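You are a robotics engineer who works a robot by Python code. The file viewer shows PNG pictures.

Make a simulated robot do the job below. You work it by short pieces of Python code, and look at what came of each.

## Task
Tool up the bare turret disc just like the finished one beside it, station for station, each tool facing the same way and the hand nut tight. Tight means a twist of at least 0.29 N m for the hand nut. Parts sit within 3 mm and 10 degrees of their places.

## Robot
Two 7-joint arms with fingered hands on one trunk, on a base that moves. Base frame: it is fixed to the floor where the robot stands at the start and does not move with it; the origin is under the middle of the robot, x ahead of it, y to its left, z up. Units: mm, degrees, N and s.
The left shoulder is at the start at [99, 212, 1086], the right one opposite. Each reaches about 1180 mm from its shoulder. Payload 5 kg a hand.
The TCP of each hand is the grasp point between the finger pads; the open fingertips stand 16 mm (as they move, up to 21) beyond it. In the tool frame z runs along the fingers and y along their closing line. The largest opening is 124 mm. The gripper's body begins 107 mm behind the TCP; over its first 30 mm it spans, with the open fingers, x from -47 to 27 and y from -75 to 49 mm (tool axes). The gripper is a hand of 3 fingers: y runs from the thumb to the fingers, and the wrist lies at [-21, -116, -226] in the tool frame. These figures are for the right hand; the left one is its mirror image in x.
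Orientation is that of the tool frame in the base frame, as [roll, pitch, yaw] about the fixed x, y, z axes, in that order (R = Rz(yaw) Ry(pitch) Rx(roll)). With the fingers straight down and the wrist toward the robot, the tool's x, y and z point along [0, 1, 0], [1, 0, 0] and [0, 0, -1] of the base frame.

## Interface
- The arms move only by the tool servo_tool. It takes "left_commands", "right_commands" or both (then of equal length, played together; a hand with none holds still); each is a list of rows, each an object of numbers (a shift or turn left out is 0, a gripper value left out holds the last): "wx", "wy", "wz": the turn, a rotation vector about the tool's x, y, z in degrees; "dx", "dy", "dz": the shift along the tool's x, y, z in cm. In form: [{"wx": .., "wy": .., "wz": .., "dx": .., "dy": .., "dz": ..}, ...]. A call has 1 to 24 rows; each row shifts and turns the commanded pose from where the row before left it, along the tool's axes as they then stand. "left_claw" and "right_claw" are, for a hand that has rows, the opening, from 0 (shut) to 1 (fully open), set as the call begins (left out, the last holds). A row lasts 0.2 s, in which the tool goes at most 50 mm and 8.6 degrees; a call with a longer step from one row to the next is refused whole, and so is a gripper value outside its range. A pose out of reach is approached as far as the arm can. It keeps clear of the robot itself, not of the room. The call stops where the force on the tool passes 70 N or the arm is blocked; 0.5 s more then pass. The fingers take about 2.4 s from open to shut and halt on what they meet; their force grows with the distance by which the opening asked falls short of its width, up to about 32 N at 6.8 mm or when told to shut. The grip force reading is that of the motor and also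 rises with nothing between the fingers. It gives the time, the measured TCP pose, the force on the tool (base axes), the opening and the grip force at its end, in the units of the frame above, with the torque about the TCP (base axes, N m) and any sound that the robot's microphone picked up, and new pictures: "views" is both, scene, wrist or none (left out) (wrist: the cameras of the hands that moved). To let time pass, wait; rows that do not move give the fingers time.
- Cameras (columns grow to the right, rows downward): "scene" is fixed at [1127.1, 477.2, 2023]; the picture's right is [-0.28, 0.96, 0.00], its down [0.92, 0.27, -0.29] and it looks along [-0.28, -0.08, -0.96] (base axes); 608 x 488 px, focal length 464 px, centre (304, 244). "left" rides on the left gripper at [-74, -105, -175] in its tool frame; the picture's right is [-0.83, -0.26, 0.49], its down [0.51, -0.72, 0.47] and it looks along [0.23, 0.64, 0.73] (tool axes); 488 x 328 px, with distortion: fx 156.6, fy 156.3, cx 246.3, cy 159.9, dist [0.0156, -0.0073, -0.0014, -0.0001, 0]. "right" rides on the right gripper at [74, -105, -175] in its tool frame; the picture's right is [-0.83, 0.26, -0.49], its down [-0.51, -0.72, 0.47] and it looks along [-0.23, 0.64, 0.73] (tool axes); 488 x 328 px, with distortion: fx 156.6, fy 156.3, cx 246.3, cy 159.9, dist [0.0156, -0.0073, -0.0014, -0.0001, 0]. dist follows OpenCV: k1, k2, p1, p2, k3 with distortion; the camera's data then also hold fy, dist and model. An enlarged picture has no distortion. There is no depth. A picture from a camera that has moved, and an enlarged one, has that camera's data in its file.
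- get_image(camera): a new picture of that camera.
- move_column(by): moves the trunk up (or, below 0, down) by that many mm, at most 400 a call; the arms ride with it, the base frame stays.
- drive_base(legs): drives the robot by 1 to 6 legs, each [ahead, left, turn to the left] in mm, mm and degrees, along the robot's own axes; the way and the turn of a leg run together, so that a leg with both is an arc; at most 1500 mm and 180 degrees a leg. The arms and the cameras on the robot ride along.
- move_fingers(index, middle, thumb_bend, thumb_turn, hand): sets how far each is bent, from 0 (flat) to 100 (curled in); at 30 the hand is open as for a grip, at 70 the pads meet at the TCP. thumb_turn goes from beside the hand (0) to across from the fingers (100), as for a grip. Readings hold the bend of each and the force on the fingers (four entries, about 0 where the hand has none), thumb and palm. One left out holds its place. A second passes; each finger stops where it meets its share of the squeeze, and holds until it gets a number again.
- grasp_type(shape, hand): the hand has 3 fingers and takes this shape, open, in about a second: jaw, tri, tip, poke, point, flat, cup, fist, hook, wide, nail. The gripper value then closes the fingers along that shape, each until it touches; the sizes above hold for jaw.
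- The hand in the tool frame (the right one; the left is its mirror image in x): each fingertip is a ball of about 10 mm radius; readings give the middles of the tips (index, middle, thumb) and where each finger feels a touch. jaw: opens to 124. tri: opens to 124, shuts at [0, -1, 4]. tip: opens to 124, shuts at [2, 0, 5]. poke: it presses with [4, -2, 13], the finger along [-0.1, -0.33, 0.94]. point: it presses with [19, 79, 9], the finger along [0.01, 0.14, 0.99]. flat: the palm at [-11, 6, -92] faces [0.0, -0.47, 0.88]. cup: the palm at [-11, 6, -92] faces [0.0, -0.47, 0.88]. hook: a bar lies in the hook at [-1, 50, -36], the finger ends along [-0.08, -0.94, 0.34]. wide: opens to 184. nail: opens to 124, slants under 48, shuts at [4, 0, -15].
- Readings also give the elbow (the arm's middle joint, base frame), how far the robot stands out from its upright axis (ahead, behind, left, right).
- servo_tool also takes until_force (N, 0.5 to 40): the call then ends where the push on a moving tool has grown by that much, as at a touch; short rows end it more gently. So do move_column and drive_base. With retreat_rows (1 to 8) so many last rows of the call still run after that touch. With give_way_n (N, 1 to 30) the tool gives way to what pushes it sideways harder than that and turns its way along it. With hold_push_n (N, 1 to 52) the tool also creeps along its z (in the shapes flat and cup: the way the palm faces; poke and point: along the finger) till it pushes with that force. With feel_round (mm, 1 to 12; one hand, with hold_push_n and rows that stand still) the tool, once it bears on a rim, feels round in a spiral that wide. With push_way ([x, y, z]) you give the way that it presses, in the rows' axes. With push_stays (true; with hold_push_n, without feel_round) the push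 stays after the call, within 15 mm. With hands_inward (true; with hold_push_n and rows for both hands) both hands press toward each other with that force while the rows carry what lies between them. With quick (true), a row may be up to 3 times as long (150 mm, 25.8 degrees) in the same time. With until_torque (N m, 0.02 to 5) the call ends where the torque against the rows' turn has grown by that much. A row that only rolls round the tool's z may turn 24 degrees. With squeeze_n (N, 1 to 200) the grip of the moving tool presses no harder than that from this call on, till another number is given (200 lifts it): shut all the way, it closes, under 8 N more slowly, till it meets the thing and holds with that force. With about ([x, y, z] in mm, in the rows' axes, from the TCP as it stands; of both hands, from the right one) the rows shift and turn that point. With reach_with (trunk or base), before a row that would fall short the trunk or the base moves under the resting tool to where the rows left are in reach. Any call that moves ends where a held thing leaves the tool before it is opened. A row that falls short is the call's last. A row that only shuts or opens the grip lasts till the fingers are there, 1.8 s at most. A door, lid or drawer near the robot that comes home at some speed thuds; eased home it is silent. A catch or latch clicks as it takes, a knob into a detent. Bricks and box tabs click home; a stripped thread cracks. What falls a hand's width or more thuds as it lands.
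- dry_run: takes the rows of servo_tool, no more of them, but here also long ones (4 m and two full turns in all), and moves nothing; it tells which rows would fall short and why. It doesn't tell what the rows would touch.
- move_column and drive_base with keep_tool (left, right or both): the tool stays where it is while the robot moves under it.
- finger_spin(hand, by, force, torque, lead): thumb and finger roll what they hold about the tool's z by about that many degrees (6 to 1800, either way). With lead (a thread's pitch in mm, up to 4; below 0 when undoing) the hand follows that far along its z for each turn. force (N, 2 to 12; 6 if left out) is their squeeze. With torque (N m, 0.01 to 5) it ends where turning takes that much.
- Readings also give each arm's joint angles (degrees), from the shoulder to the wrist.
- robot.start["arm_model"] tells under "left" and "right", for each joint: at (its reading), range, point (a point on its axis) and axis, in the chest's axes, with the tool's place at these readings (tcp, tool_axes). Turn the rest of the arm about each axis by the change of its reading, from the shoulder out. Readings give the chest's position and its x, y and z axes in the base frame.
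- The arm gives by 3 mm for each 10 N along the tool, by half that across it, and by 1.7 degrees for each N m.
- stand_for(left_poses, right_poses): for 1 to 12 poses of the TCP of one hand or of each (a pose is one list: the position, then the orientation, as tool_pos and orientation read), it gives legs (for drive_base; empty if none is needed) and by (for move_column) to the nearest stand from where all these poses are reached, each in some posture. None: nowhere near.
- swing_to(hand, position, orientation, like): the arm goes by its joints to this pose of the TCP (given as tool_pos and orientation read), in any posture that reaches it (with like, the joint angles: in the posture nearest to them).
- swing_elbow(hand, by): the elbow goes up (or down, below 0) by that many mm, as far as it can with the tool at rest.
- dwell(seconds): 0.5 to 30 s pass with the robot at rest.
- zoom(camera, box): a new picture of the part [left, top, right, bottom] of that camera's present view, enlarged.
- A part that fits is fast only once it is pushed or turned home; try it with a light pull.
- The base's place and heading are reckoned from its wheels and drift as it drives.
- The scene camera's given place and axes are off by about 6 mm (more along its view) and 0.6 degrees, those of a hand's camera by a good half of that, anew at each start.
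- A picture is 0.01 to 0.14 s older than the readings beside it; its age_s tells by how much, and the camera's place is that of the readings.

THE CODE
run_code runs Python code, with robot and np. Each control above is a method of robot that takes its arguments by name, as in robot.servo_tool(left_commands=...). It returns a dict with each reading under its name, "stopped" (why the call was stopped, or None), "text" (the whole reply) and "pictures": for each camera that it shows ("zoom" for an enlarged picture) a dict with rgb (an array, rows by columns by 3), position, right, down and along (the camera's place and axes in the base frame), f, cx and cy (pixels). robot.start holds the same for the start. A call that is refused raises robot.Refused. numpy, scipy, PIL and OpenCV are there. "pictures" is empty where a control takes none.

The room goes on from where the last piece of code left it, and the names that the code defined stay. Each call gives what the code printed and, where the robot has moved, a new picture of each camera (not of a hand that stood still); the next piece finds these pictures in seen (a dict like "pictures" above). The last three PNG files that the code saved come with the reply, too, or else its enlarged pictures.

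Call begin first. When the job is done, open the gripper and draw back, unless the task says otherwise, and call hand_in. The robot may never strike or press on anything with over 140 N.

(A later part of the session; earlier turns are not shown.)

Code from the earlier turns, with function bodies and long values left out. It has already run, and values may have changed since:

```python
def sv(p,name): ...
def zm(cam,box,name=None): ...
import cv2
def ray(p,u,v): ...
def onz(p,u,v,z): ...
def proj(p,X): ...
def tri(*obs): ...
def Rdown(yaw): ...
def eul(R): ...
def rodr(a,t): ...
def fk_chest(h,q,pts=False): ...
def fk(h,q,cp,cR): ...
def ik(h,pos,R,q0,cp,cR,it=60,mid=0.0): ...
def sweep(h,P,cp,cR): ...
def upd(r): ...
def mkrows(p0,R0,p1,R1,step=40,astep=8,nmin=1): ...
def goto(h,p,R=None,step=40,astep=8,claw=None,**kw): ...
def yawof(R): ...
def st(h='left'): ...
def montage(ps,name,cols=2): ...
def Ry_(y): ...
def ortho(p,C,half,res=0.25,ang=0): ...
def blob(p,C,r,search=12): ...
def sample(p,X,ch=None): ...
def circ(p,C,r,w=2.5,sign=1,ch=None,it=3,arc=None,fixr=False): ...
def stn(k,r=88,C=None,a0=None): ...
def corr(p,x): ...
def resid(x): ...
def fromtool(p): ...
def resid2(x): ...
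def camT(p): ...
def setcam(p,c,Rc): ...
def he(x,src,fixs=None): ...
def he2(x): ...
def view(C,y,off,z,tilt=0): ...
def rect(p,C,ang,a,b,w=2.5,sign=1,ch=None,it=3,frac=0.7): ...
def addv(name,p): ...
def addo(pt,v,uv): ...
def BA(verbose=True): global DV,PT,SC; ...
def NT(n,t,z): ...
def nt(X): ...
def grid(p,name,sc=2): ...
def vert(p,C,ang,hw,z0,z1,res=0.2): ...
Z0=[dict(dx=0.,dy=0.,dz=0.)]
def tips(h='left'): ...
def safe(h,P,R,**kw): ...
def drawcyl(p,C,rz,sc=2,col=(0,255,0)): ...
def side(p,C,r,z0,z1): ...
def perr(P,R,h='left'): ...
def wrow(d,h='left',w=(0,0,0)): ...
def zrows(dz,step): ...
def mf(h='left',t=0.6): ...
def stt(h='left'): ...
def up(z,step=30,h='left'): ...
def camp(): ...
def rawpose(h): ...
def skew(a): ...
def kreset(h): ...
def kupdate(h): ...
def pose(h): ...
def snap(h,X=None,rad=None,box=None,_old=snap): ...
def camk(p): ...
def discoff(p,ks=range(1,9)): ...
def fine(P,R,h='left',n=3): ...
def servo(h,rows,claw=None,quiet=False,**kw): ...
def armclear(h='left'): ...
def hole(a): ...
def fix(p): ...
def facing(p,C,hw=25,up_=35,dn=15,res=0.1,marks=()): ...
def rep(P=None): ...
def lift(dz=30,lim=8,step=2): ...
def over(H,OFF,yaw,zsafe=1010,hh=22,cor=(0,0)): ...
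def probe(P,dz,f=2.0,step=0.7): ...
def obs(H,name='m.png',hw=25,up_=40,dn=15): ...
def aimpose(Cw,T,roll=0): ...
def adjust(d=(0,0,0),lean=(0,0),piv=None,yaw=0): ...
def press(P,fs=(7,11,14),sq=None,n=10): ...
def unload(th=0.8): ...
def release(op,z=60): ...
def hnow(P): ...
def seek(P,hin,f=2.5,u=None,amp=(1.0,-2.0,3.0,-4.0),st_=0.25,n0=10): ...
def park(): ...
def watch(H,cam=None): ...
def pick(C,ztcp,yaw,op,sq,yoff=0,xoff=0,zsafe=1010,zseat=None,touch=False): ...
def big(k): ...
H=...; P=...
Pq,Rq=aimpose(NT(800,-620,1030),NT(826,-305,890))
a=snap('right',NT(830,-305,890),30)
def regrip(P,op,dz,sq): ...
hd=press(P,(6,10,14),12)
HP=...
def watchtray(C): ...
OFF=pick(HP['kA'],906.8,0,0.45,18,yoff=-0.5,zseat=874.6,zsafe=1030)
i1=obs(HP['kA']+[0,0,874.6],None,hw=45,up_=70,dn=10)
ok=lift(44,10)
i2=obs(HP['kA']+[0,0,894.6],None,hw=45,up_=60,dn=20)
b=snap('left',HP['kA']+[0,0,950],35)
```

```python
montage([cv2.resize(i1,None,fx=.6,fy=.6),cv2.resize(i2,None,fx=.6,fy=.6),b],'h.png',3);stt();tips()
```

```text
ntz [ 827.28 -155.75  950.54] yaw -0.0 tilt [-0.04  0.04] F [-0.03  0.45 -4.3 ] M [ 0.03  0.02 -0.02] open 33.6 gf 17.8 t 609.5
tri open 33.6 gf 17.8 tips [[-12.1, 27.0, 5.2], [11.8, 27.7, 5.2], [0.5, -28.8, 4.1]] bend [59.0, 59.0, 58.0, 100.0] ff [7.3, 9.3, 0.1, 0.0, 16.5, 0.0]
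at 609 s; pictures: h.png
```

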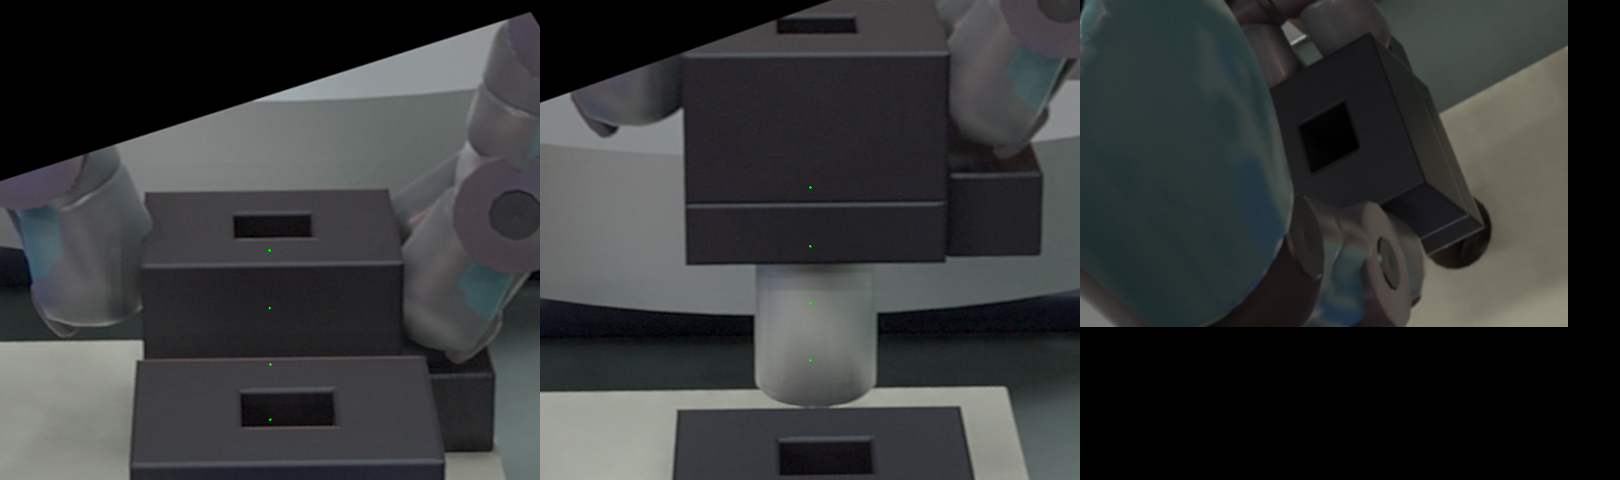

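```python
def inhand(OFF,kind):
    """holder's top hole in the tool frame from the left camera"""
    p,R=pose('left');C=p+R@(OFF-[0,0,34+2.2-2.2*2])   # vision heights lie 2.2 lower
    C=p+R@(OFF-[0,0,35-2.2]);b=snap('left',C,22);q=camk(b)
    if kind=='k': C_,ang,a_,b_,e=rect(q,C,yawof(R),6.4,6.4,2);info=(ang-yawof(R),a_,b_,e)
    else: C_,r,e=circ(q,C,6.3,2);info=(r,e)
    print('in hand',R.T@(C_-C),np.round(info,2));return b
inhand(OFF,'k')
H=big(7);P=over(H,OFF,-90,1050,30);st();print(armclear());watch(H,NT(850,-230,1050));obs(H,'h.png',hw=40,up_=60)
```

```text
in hand [-1.07 -1.32  0.  ] [-0.28  6.34  6.33  0.04]
left pos [697.79 472.35 963.15] yaw -67.0 z [-0.0, 0.0, -1.0] F [-1.0, 0.6, -5.4] M [0.0, -0.01, -0.01] open 33.7 gf 18.3 q [118.8, 67.1, -68.3, 93.5, 120.9, -87.3, -60.0] elb [243.4, 574.2, 1073.7] t 618.6
207
filter reset [-4.13  1.56 -0.37] [-0.06  0.08  0.32]
at 621 s; pictures: scene, right, left, h.png
```

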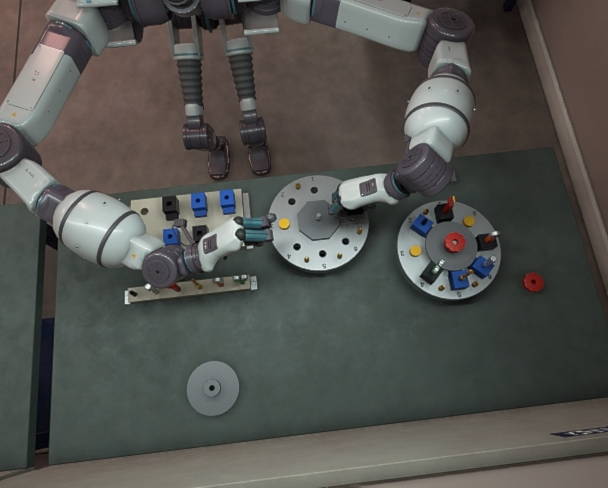

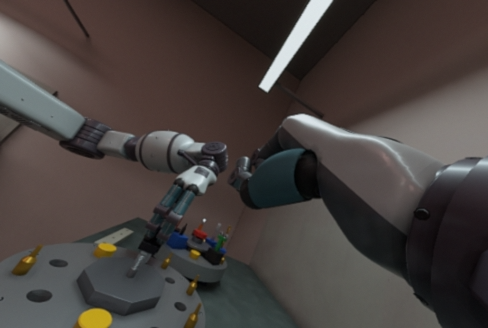

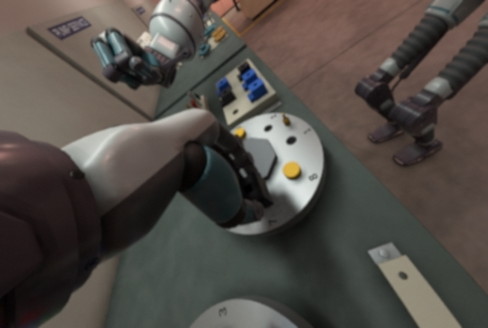

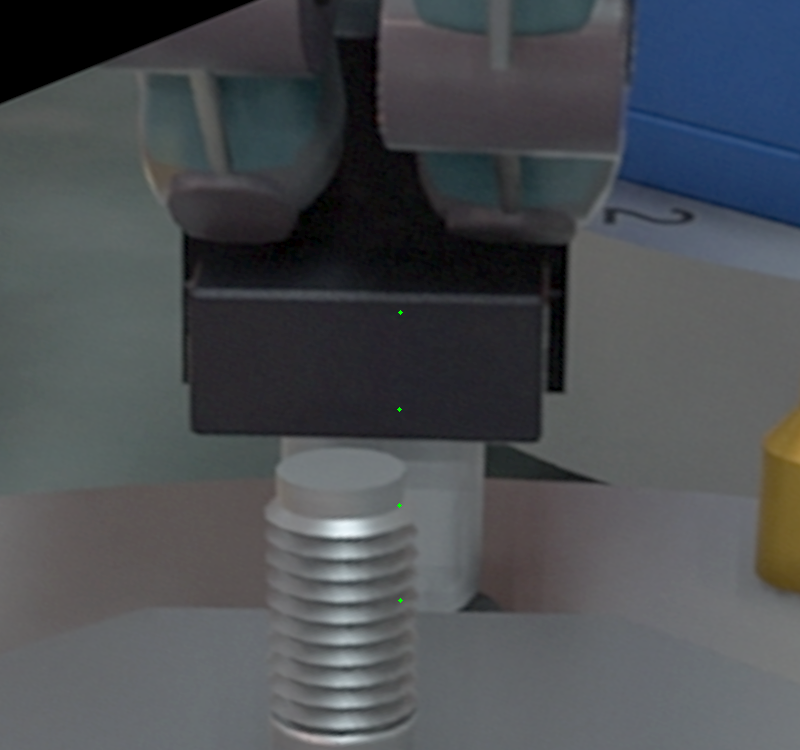

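```python
def obs(H,name='h.png',hw=25,up_=40,dn=15,res=0.1):
    a=snap('right',H+[0,0,(up_-dn)/2],max(hw,(up_+dn)/2)*0.9);im=facing(a,H,hw,up_,dn,res,[H+[0,0,z] for z in range(0,40,10)])
    if name: montage([im],name,1)
    return im
watch(H,NT(700,-180,1070));obs(H,hw=40,up_=60)
```

```text
at 623 s; pictures: scene, right, h.png
```

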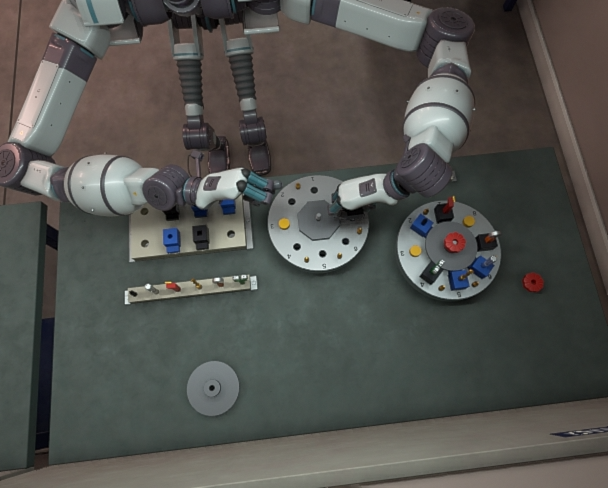

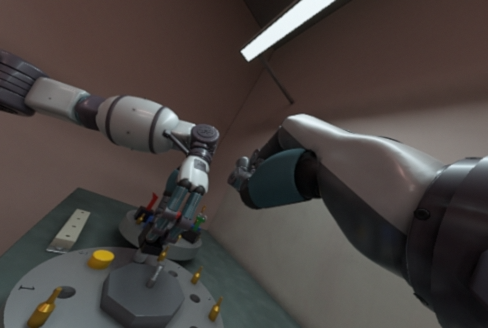

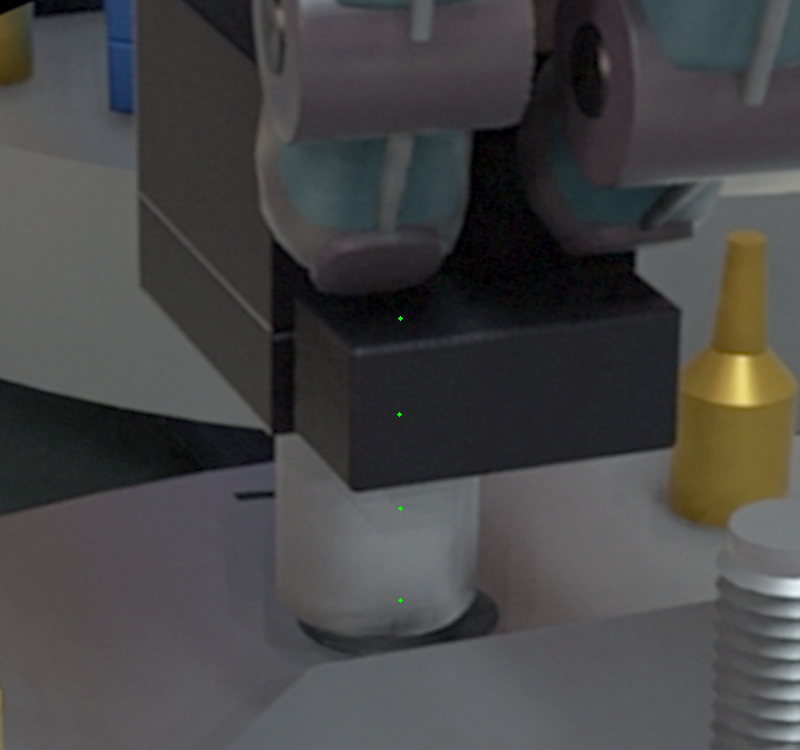

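```python
adjust((1.8,-1.0,0));i1=obs(H,None,hw=30,up_=30)
h=probe(P,12,3);montage([i1,obs(H,None,hw=30,up_=30)],'h.png',2)
```

```text
probe h 17.8 free F [-0.27 -0.8  -4.62] nt [828.69 161.3 ] [[-12.9, 20.7, 5.4], [12.7, 20.2, 4.6], [0.1, -20.3, 4.0]]
at 628 s; pictures: scene, left, h.png
```

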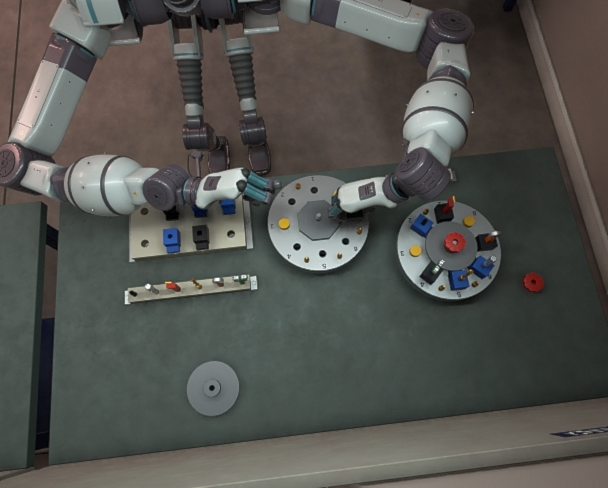

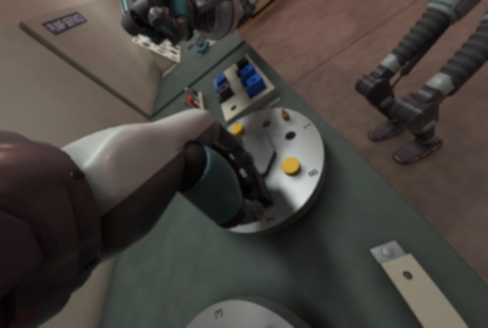

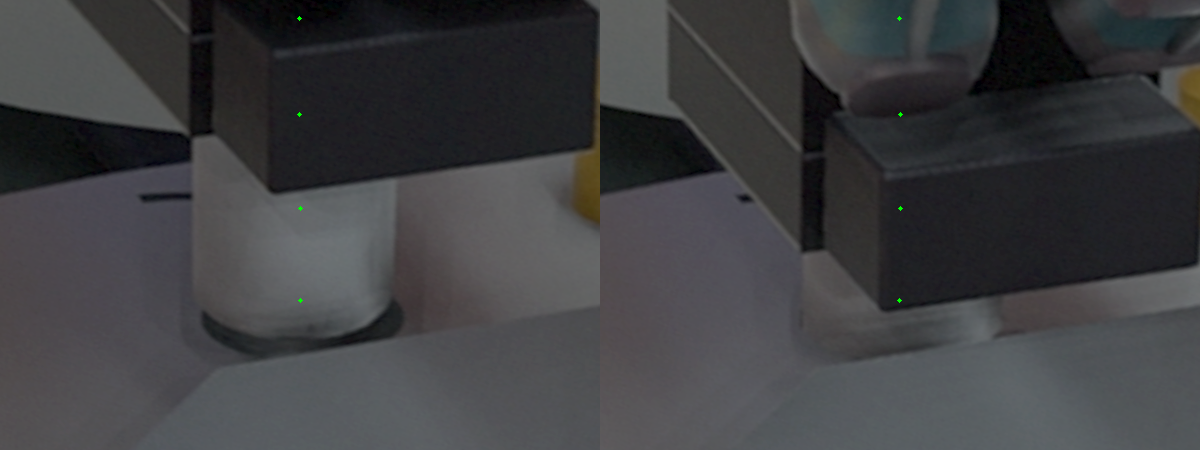

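```python
h=probe(P,20,4);i1=obs(H,None,hw=40,up_=45)
if h<6:
    hd=press(P,(6,12),None);print(hd)
montage([i1,obs(H,None,hw=40,up_=45)],'h.png',2)
```

```text
probe h -2.0 free F [-0.49  0.66 -0.81] nt [828.58 161.33] [[-11.4, 19.7, 4.9], [11.8, 19.1, 5.0], [-0.1, -21.5, 3.3]]
h -1.5 nt [828.58 161.33] F [-0.88  0.9   1.2 ] M [-0.05 -0.01  0.02] [[-12.4, 20.2, 5.3], [11.4, 19.4, 4.8], [0.0, -21.3, 3.8]] [8.1, 9.6, 0.0, 0.0, 18.0, 0.0] None
h -1.7 nt [828.57 161.37] F [-0.87  0.73  6.42] M [-0.07 -0.01  0.08] [[-12.0, 18.7, 4.9], [12.2, 18.5, 5.2], [-0.2, -21.0, 3.5]] [8.0, 9.9, 0.0, 0.0, 19.1, 0.1] None
None
at 640 s; pictures: scene, left, h.png
```

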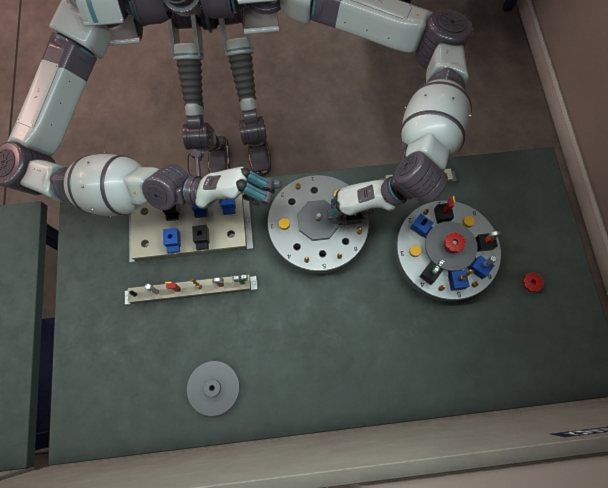

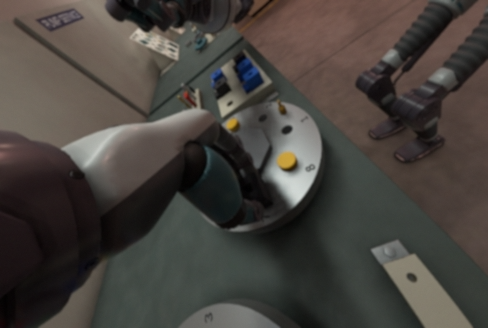

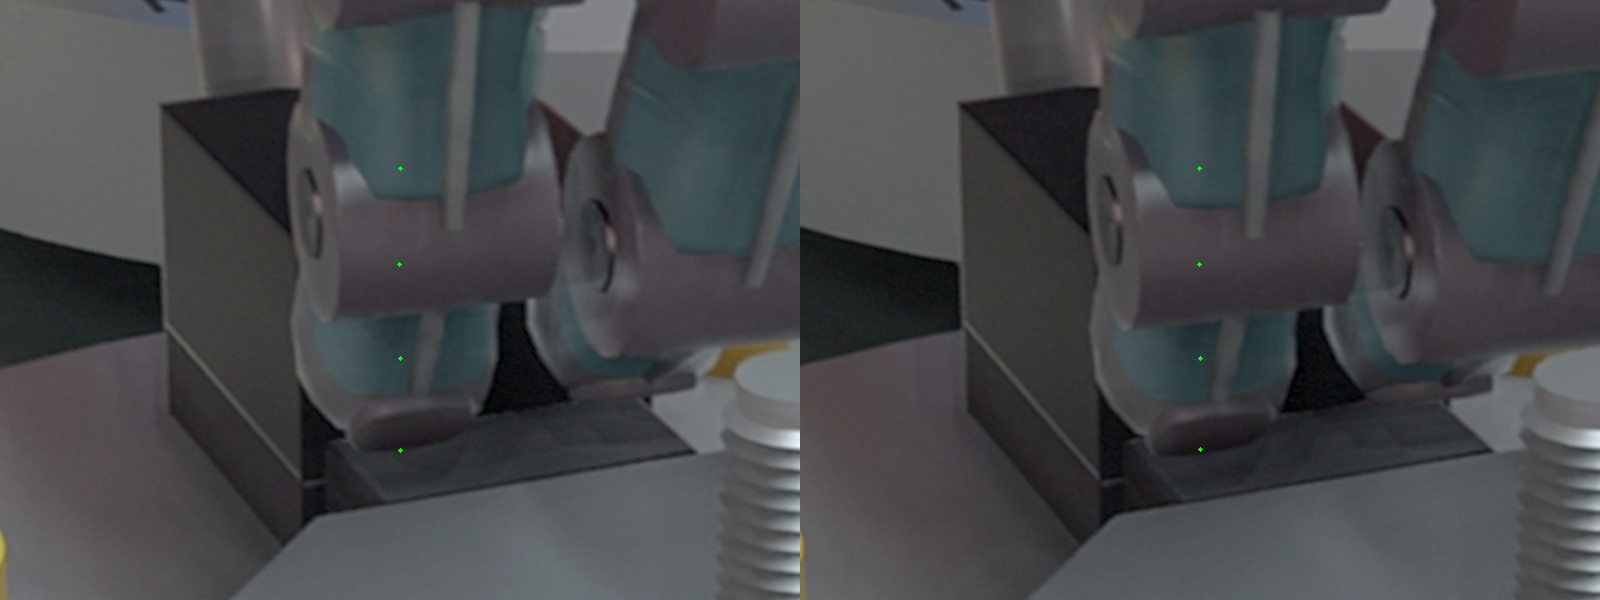

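```python
hd=press(P,(22,),None);print(hd)
release(0.45);up(1050);i1=obs(H,None,hw=40,up_=45)
def holder(name,ypick,k,cam):
    global OFF,H,P
    watchtray(HP[name])
    OFF=pick(HP[name],907.3,ypick,0.45,18,yoff=-0.5,zseat=874.6,zsafe=1050);print(OFF)
    if not lift(36,10): raise Exception('lift')
    inhand(OFF,name[0])
    y=ypick+45*(k-1);y=(y+270)%360-270
    if y>60:y-=360
    H=big(k);up(1050)
    p,R=pose('left');ym=(ypick+y)/2
    if abs(y-ypick)>100:
        if not safe('left',(p+H)/2*[1,1,0]+[0,0,1050],Ry_(ym)): raise Exception('mid')
    P=over(H,OFF,y,1050,29);st();print(armclear());watch(H,cam)
    return obs(H,None,hw=40,up_=60)
i2=holder('bC',0,6,NT(960,-230,1050));montage([i1,i2],'h.png',2)
```

```text
h -2.1 nt [828.57 161.37] F [-0.8   2.02 15.08] M [-0.05  0.05  0.08] [[-13.0, 20.5, 7.7], [12.1, 19.5, 5.0], [-0.2, -22.5, 1.9]] [12.0, 8.4, 0.0, 0.0, 20.2, 0.1] None
None
filter reset [ 0.34 -0.07 -6.35] [ 0.05 -0.01  0.14]
grip F [-0.06  0.2   0.15] [-1.08  0.25 -0.2 ] touch [[-12.3, 20.0, 5.0], [11.6, 20.1, 3.8], [0.0, -20.7, 4.5]] [8.7, 6.8, 0.0, 0.0, 16.5, 0.0] open 34.8
[ 0.09 -0.56 32.68]
lifted; touch [[-12.4, 19.9, 5.0], [11.9, 19.7, 3.9], [0.0, -20.9, 4.0]] [9.2, 6.6, 0.0, 0.1, 15.8, 0.0] F [-0.04 -0.03 -4.72]
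in hand [-1.06 -0.89  0.  ] [6.2  0.03]
left pos [764.27 472.54 962.49] yaw -112.0 z [-0.0, -0.0, -1.0] F [0.4, -0.2, -4.8] M [0.03, -0.01, 0.04] open 34.3 gf 17.7 q [133.6, 49.1, -89.6, 72.0, 128.9, -108.7, -102.7] elb [386.5, 538.4, 1130.6] t 684.9
212
at 689 s; pictures: scene, right, left, h.png
```

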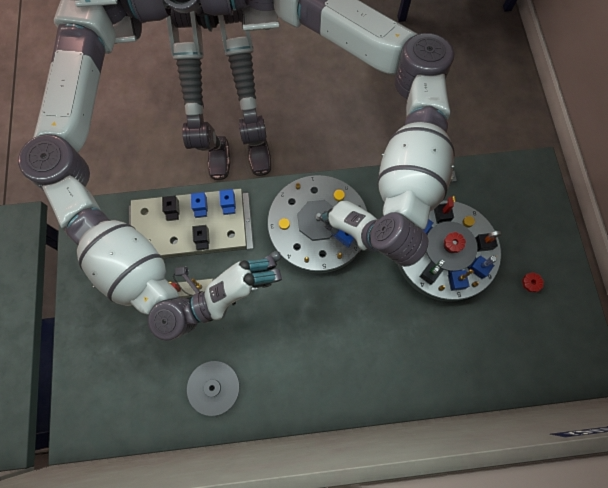

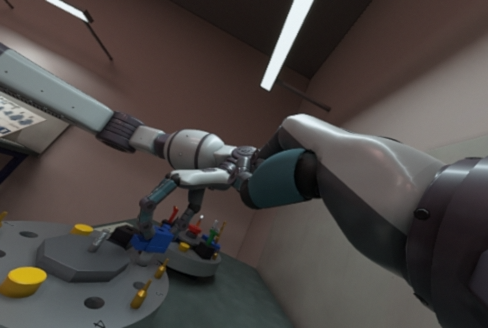

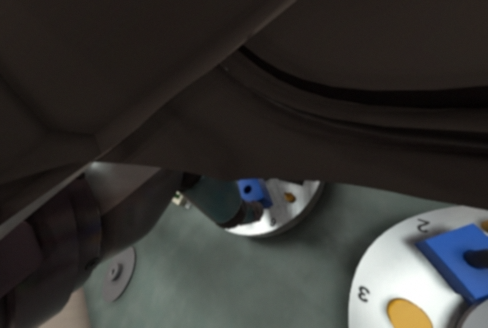

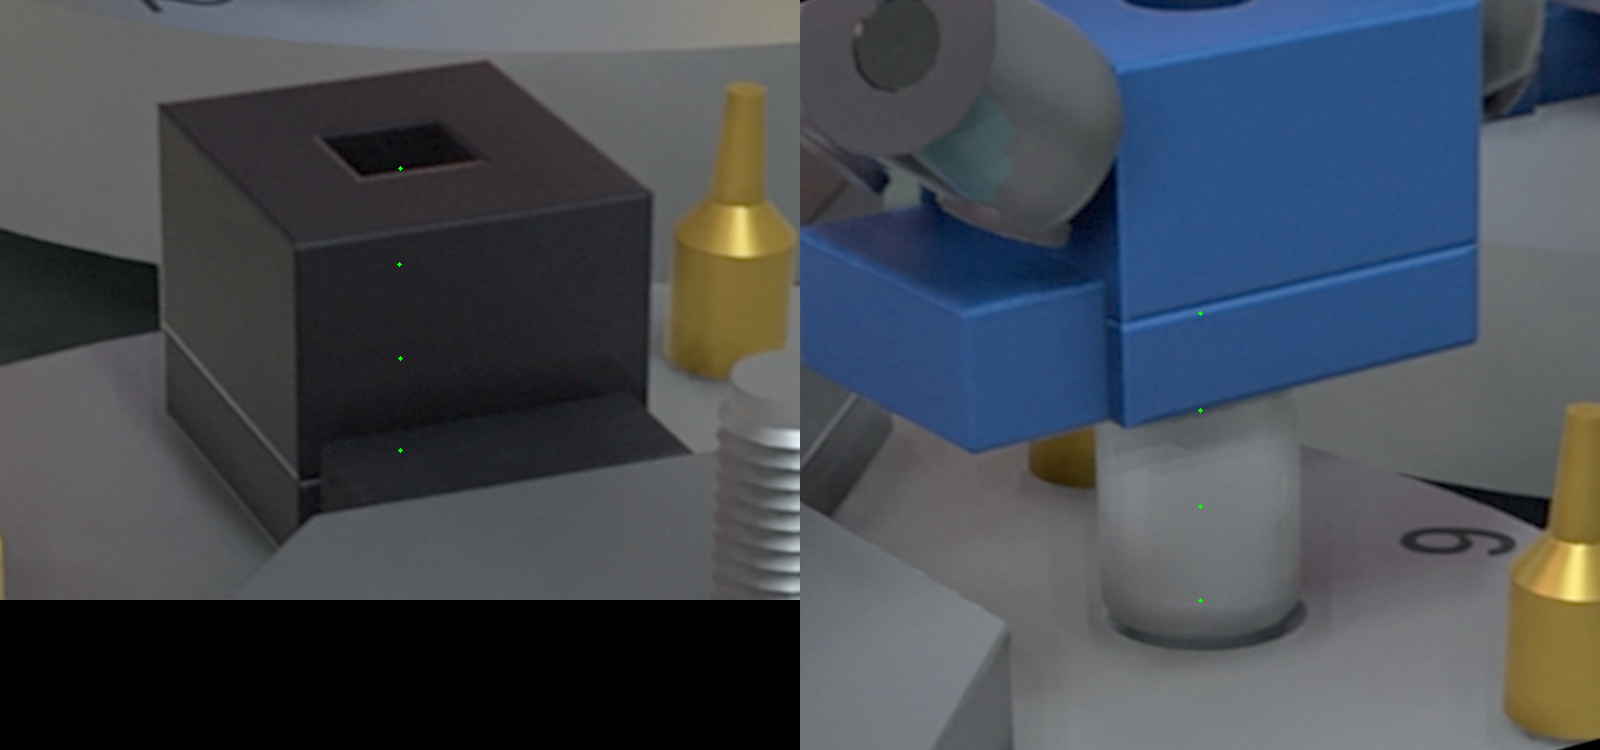

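```python
def seat_holder(d):
    adjust(d);h=probe(P,33,3.5,1.0)
    if h>15:
        ok=seek(P,20,f=4,amp=(1.0,-2.0,3.0,-4.0));print(ok)
        if not ok: return False
        h=probe(P,25,3.5,1.0)
    if h>3: return False
    press(P,(10,),None)
    if hnow(P)>0.8: return False
    release(0.45);up(1050);return True
ok=seat_holder((0.7,0.1,0));print(ok);i1=obs(H,None,hw=40,up_=50);montage([i1],'h.png',1)
```

```text
probe h 0.3 stopped F [ 1.15  1.69 -4.11] nt [888.91 136.5 ] [[-12.6, 19.3, 5.1], [12.6, 19.6, 3.6], [0.3, -22.1, 4.1]]
h -0.6 nt [888.89 136.38] F [2.18 2.08 3.9 ] M [ 0.05 -0.03 -0.05] [[-12.1, 18.1, 5.8], [11.6, 18.8, 4.0], [0.0, -21.9, 4.3]] [8.9, 5.8, 0.0, 0.1, 18.6, 0.1] None
True
at 710 s; pictures: scene, left, h.png
```

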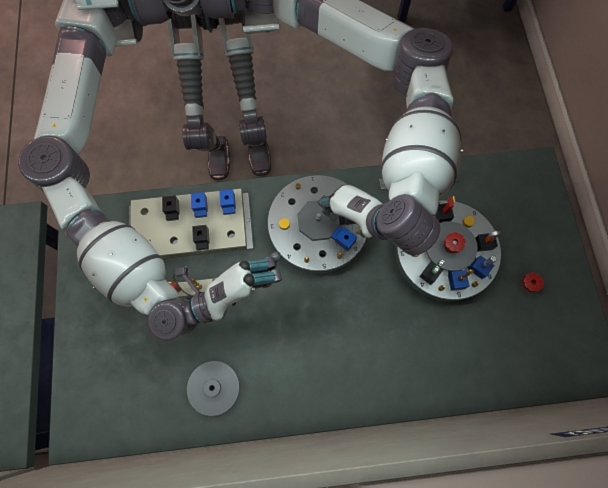

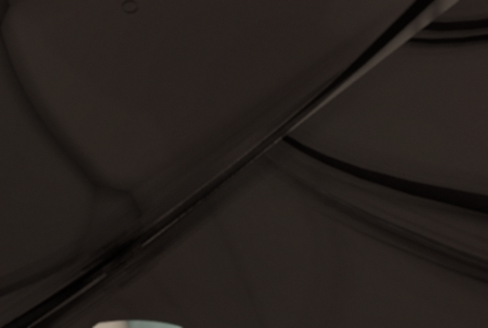

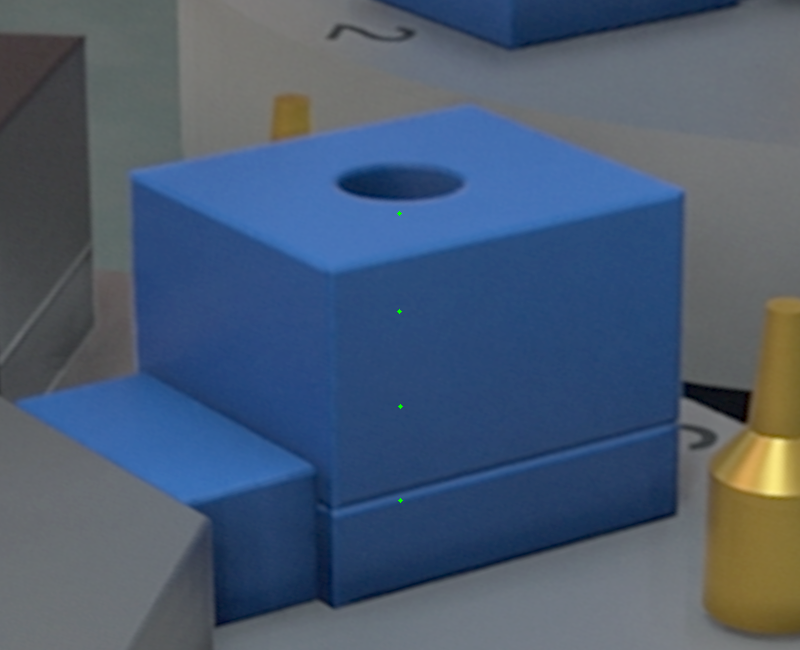

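```python
park();safe('left',NT(800,0,1050),Ry_(-50))
i2=holder('bA',0,5,NT(840,-290,1050));montage([i2],'h.png',1)
```

```text
grip F [ 0.08 -0.28 -0.23] [-0.57 -0.43 -0.17] touch [[-12.5, 20.0, 4.3], [12.4, 20.3, 3.5], [-0.1, -21.3, 3.4]] [7.7, 7.6, 0.0, 0.0, 15.6, 0.0] open 36.2
[ 0.05 -0.38 32.86]
lifted; touch [[-12.3, 19.9, 5.7], [11.9, 21.0, 4.1], [-0.4, -20.9, 3.7]] [7.3, 7.6, 0.0, 0.0, 14.9, 0.1] F [ 0.44  0.11 -4.88]
in hand [-0.14 -0.44  0.  ] [6.22 0.03]
left pos [812.63 426.04 962.97] yaw -157.0 z [0.0, 0.0, -1.0] F [0.1, -0.1, -4.5] M [-0.02, -0.03, 0.01] open 35.9 gf 18.0 q [150.1, 31.1, -123.3, 66.6, 134.5, -113.5, -150.0] elb [487.9, 454.4, 1243.4] t 747.4
311
at 750 s; pictures: scene, right, left, h.png
```

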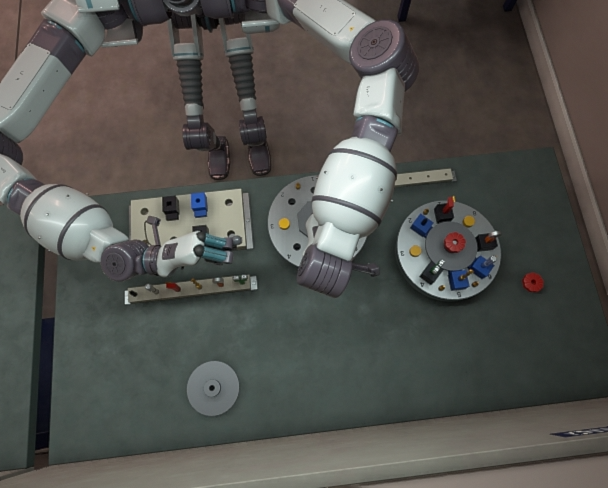

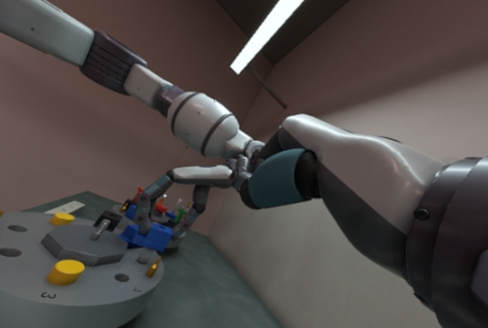

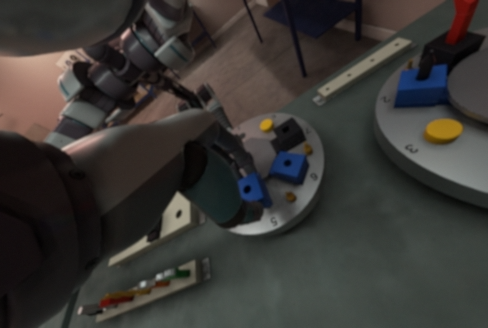

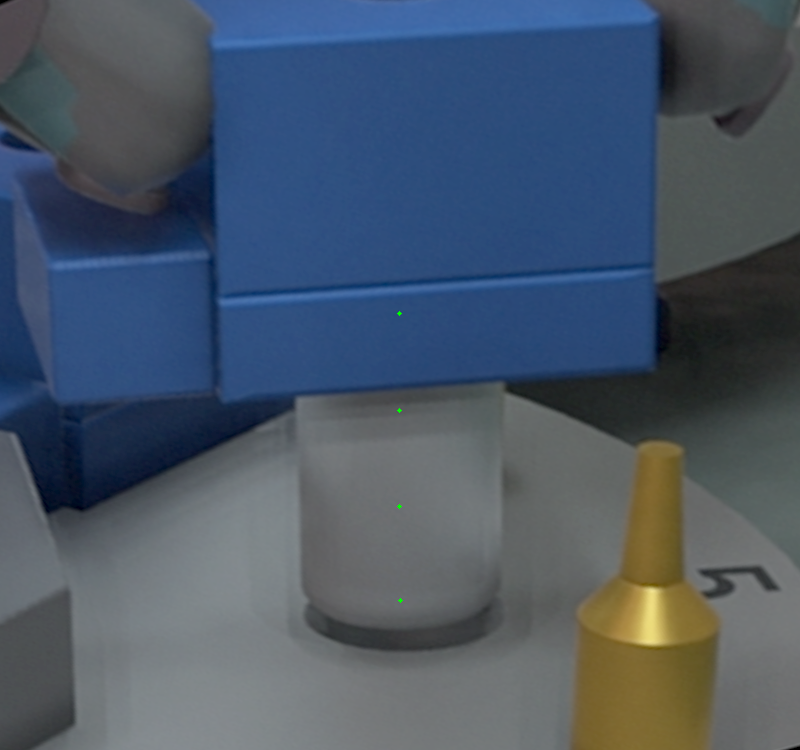

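```python
ok=seat_holder((0.2,0,0));print(ok);i1=obs(H,None,hw=40,up_=60)
if ok:
    park();i2=holder('kB',-180,4,NT(850,-360,1050));montage([i1,i2],'h.png',2)
else: montage([i1],'h.png',1)
```

```text
probe h 0.7 stopped F [ 0.9   0.74 -3.11] nt [914.78  74.14] [[-12.2, 19.7, 3.6], [11.6, 19.3, 4.0], [0.3, -21.6, 3.9]]
h -0.4 nt [914.85  74.18] F [1.35 2.96 4.1 ] M [0.02 0.02 0.02] [[-12.3, 19.4, 4.3], [12.4, 19.6, 3.9], [-0.2, -20.6, 3.8]] [9.1, 7.5, 0.0, 0.0, 18.1, 0.0] None
True
filter reset [2.11 1.66 4.1 ] [ 0.14  0.16 -0.17]
grip F [-0.02  0.04 -0.14] [ 0.52 -0.12 -0.24] touch [[-12.4, 20.1, 4.8], [11.9, 20.1, 4.2], [0.0, -20.7, 2.8]] [7.2, 8.7, 0.0, 0.0, 16.3, 0.0] open 35.5
[-0.08 -0.62 32.3 ]
lifted; touch [[-13.3, 19.8, 5.1], [12.1, 20.6, 3.8], [-2.0, -21.2, 4.9]] [7.5, 8.3, 0.1, 0.0, 15.7, 0.1] F [-0.08  0.15 -4.92]
in hand [-0.25 -1.48 -0.  ] [0.76 6.43 6.54 0.04]
left pos [814.13 358.35 962.21] yaw -22.0 z [-0.0, -0.0, -1.0] F [0.7, 0.3, -6.0] M [-0.02, -0.02, 0.0] open 34.7 gf 18.3 q [145.4, 59.7, -101.7, 106.3, 99.2, -55.2, 1.9] elb [295.6, 562.2, 1166.6] t 805.5
289
at 807 s; pictures: scene, right, left, h.png
```

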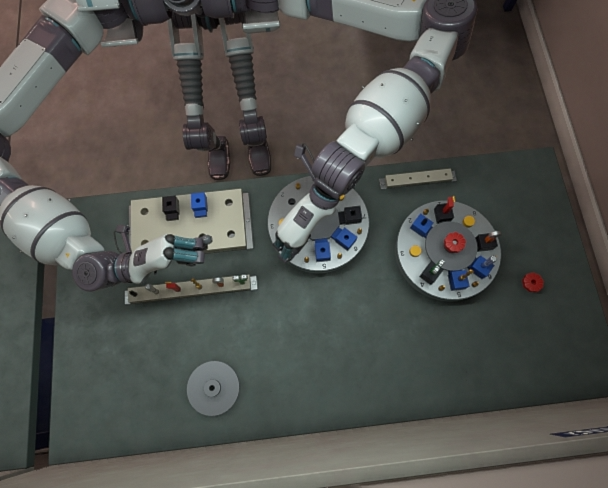

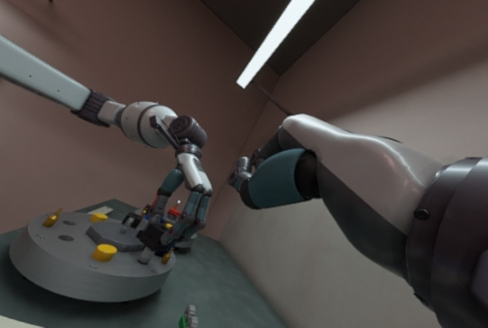

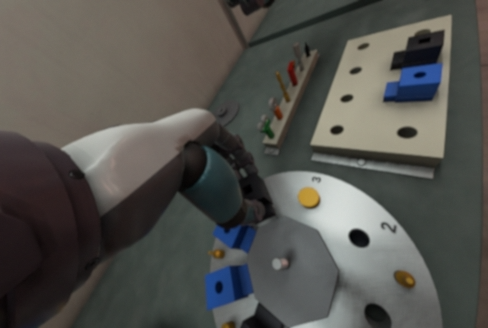

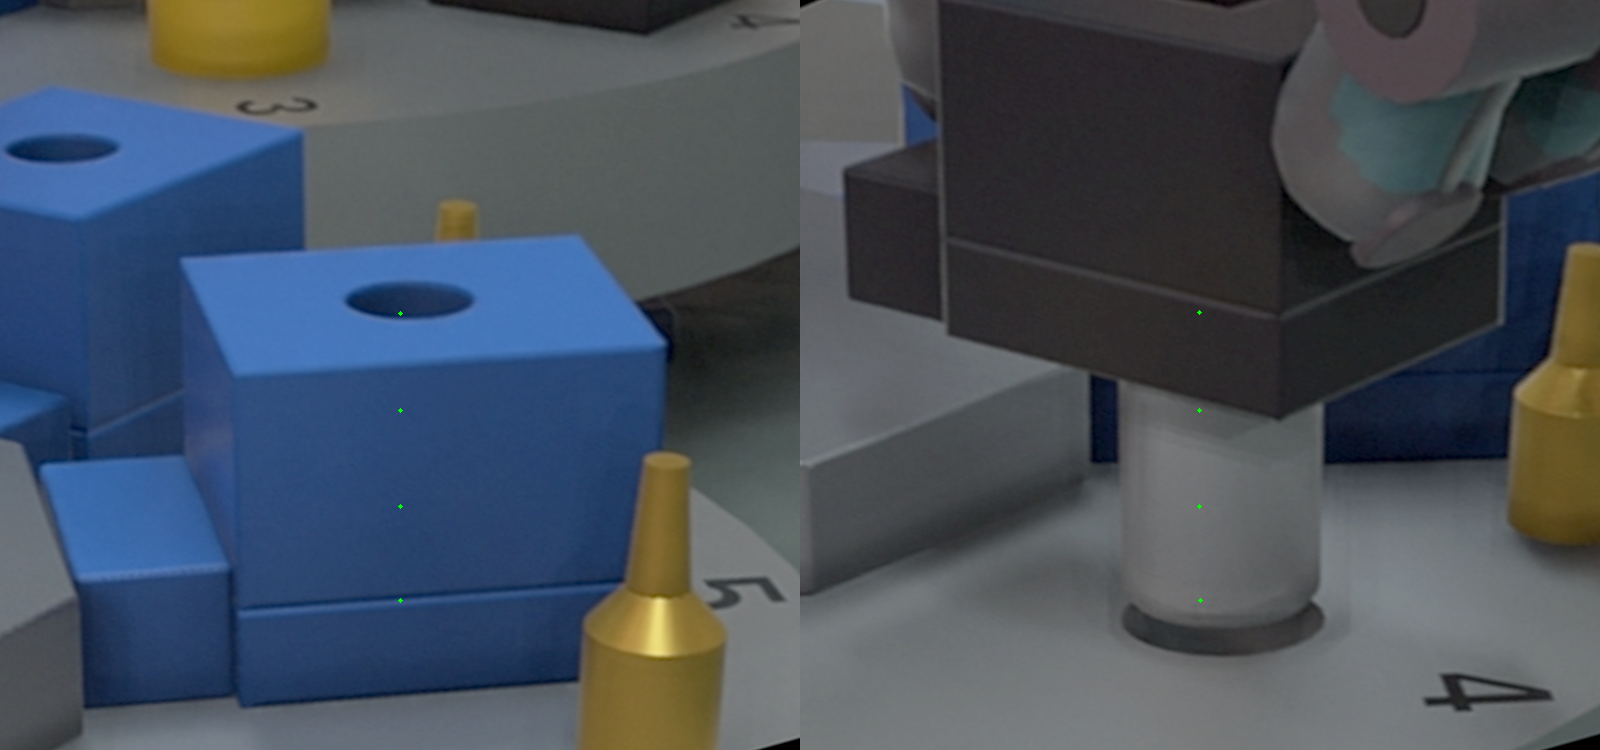

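```python
ok=seat_holder((0.2,0,0));print(ok);i1=obs(H,None,hw=40,up_=60)
if ok:
    park();i2=holder('kC',0,1,NT(780,-320,1050));montage([i1,i2],'h.png',2)
else: montage([i1],'h.png',1)
```

```text
probe h -0.9 stopped F [-0.61 -0.74 -3.89] nt [889.73  11.85] [[-12.1, 20.4, 4.3], [13.4, 20.5, 5.4], [0.0, -20.6, 2.5]]
h -2.1 nt [889.89  11.7 ] F [-0.35  0.32  4.62] M [0.07 0.   0.03] [[-12.5, 19.2, 4.2], [13.2, 18.6, 5.4], [0.2, -22.5, 3.4]] [7.5, 8.5, 0.0, 0.1, 16.7, 0.1] None
True
grip F [-0.25 -0.15 -0.35] [0.85 0.53 0.03] touch [[-12.5, 19.6, 4.6], [12.7, 18.6, 5.0], [-0.2, -21.6, 3.3]] [11.1, 6.9, 0.1, 0.0, 17.0, 0.0] open 33.0
[-0.09 -0.51 32.6 ]
lifted; touch [[-12.2, 19.7, 5.5], [12.2, 18.5, 3.9], [-0.1, -21.6, 4.5]] [11.1, 6.5, 0.1, 0.0, 17.5, 0.0] F [ 0.01 -0.31 -5.08]
in hand [-0.62 -1.47  0.  ] [-1.59  6.34  6.47  0.05]
left pos [651.36 357.44 962.38] yaw 23.0 z [-0.0, -0.0, -1.0] F [-0.3, -0.6, -4.3] M [0.0, 0.01, 0.02] open 33.0 gf 18.3 q [141.6, 75.7, -91.8, 135.7, 69.5, -78.5, 62.6] elb [166.1, 575.3, 1131.0] t 859.4
389
at 864 s; pictures: scene, right, left, h.png
```

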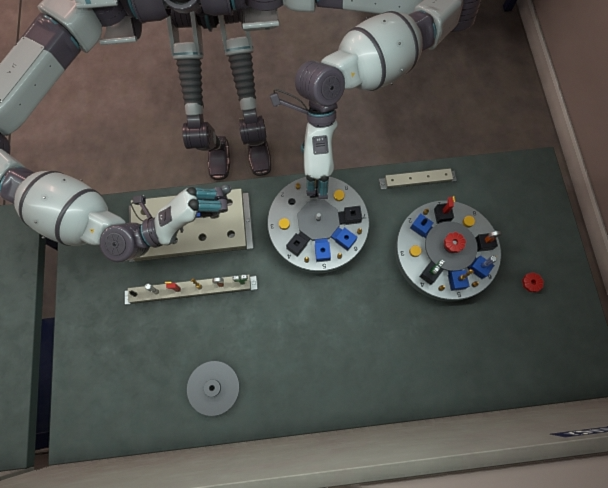

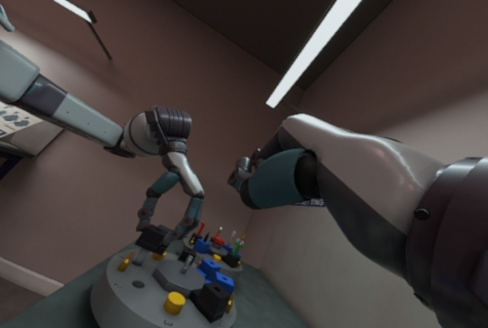

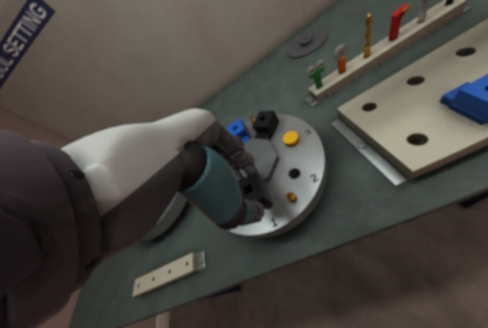

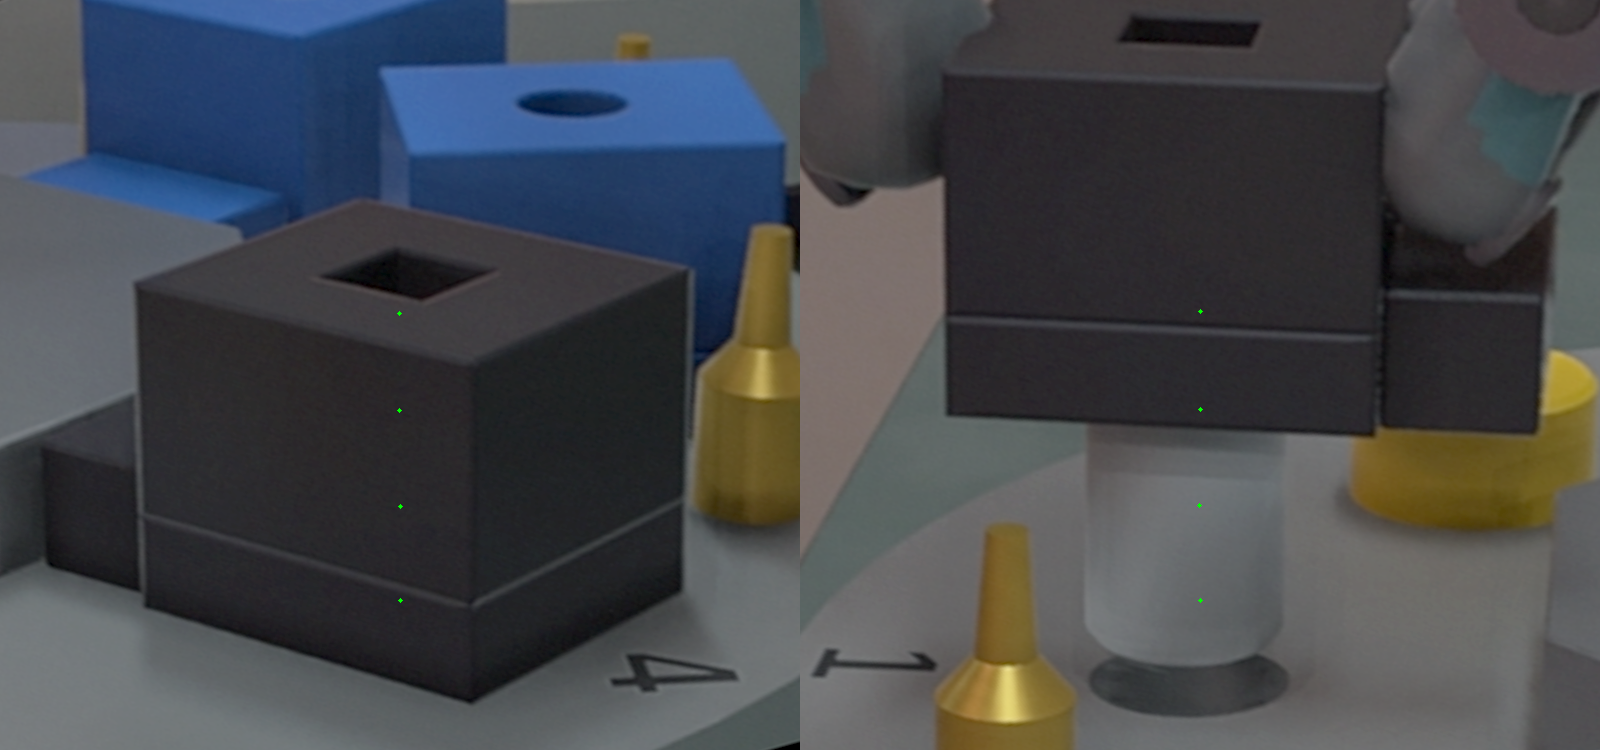

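```python
adjust((0,0,0),yaw=1.5)
ok=seat_holder((0.5,0,0));print(ok);i1=obs(H,None,hw=40,up_=60)
if ok:
    park();i2=holder('bB',0,2,NT(790,-370,1050));montage([i1,i2],'h.png',2)
else: montage([i1],'h.png',1)
```

```text
probe h 26.2 stopped F [ 0.03 -0.19 -2.79] nt [739.67  74.75] [[-12.9, 19.2, 4.5], [11.5, 18.5, 4.3], [-0.6, -21.3, 3.8]]
h 26.1 nt [739.67  74.75] F [ 0.31 -0.29 -0.97] M [ 0.03 -0.04  0.02] [[-12.6, 18.8, 5.2], [13.0, 18.7, 5.6], [-0.3, -22.5, 4.4]] [11.6, 6.6, 0.0, 0.0, 17.8, 0.0] None
h 26.1 nt [739.56  75.74] F [-0.2  -0.29 -0.53] M [ 0.    0.   -0.01] [[-12.9, 18.6, 4.4], [13.6, 18.4, 5.4], [-0.2, -23.0, 4.3]] [11.6, 7.1, 0.0, 0.1, 18.7, 0.0] None
h 27.0 nt [739.72  74.13] F [ 0.01  1.06 -0.62] M [0.02 0.08 0.01] [[-13.7, 17.9, 4.9], [11.5, 18.9, 4.4], [-1.4, -22.8, 3.9]] [11.4, 7.2, 0.0, 0.1, 18.5, 0.1] None
h 27.1 nt [739.43  77.12] F [-0.16 -1.01 -0.64] M [-0.03  0.06 -0.01] [[-13.7, 18.9, 4.3], [11.3, 19.6, 5.1], [-1.1, -21.6, 4.4]] [11.7, 6.4, 0.0, 0.1, 18.2, 0.0] None
h 26.6 nt [740.03  73.23] F [ 0.17  1.1  -0.36] M [ 0.09  0.01 -0.05] [[-12.1, 18.2, 4.1], [13.1, 19.0, 4.3], [0.1, -22.2, 4.2]] [11.0, 7.5, 0.0, 0.0, 18.1, 0.0] None
False
False
at 893 s; pictures: scene, h.png
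```

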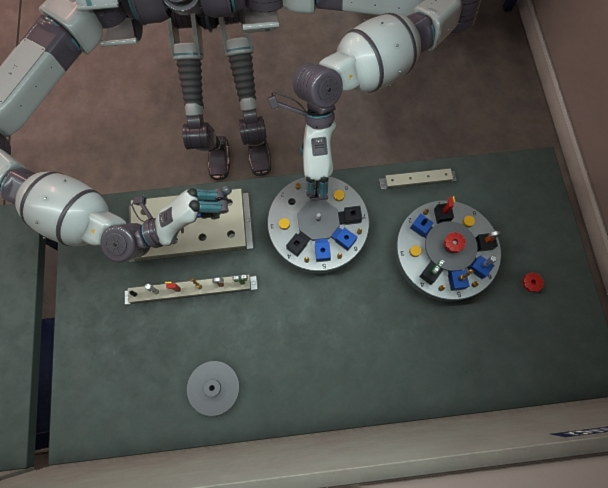

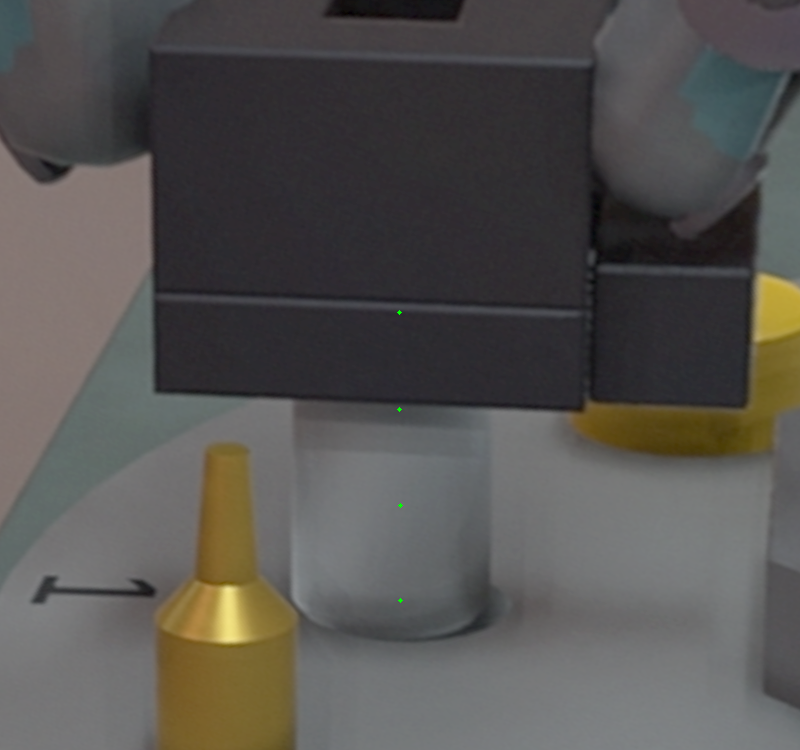

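```python
servo('left',zrows(4,2));adjust((2.0,1.4,0));mf();stt();obs(H,hw=30,up_=30)
```

```text
ntz [741.93  74.66 963.38] yaw 1.5 tilt [-0.08  0.04] F [ 0.1  0.5 -5. ] M [-0.02  0.01  0.  ] open 33.3 gf 17.7 t 895.2
at 895 s; pictures: scene, left, h.png
```

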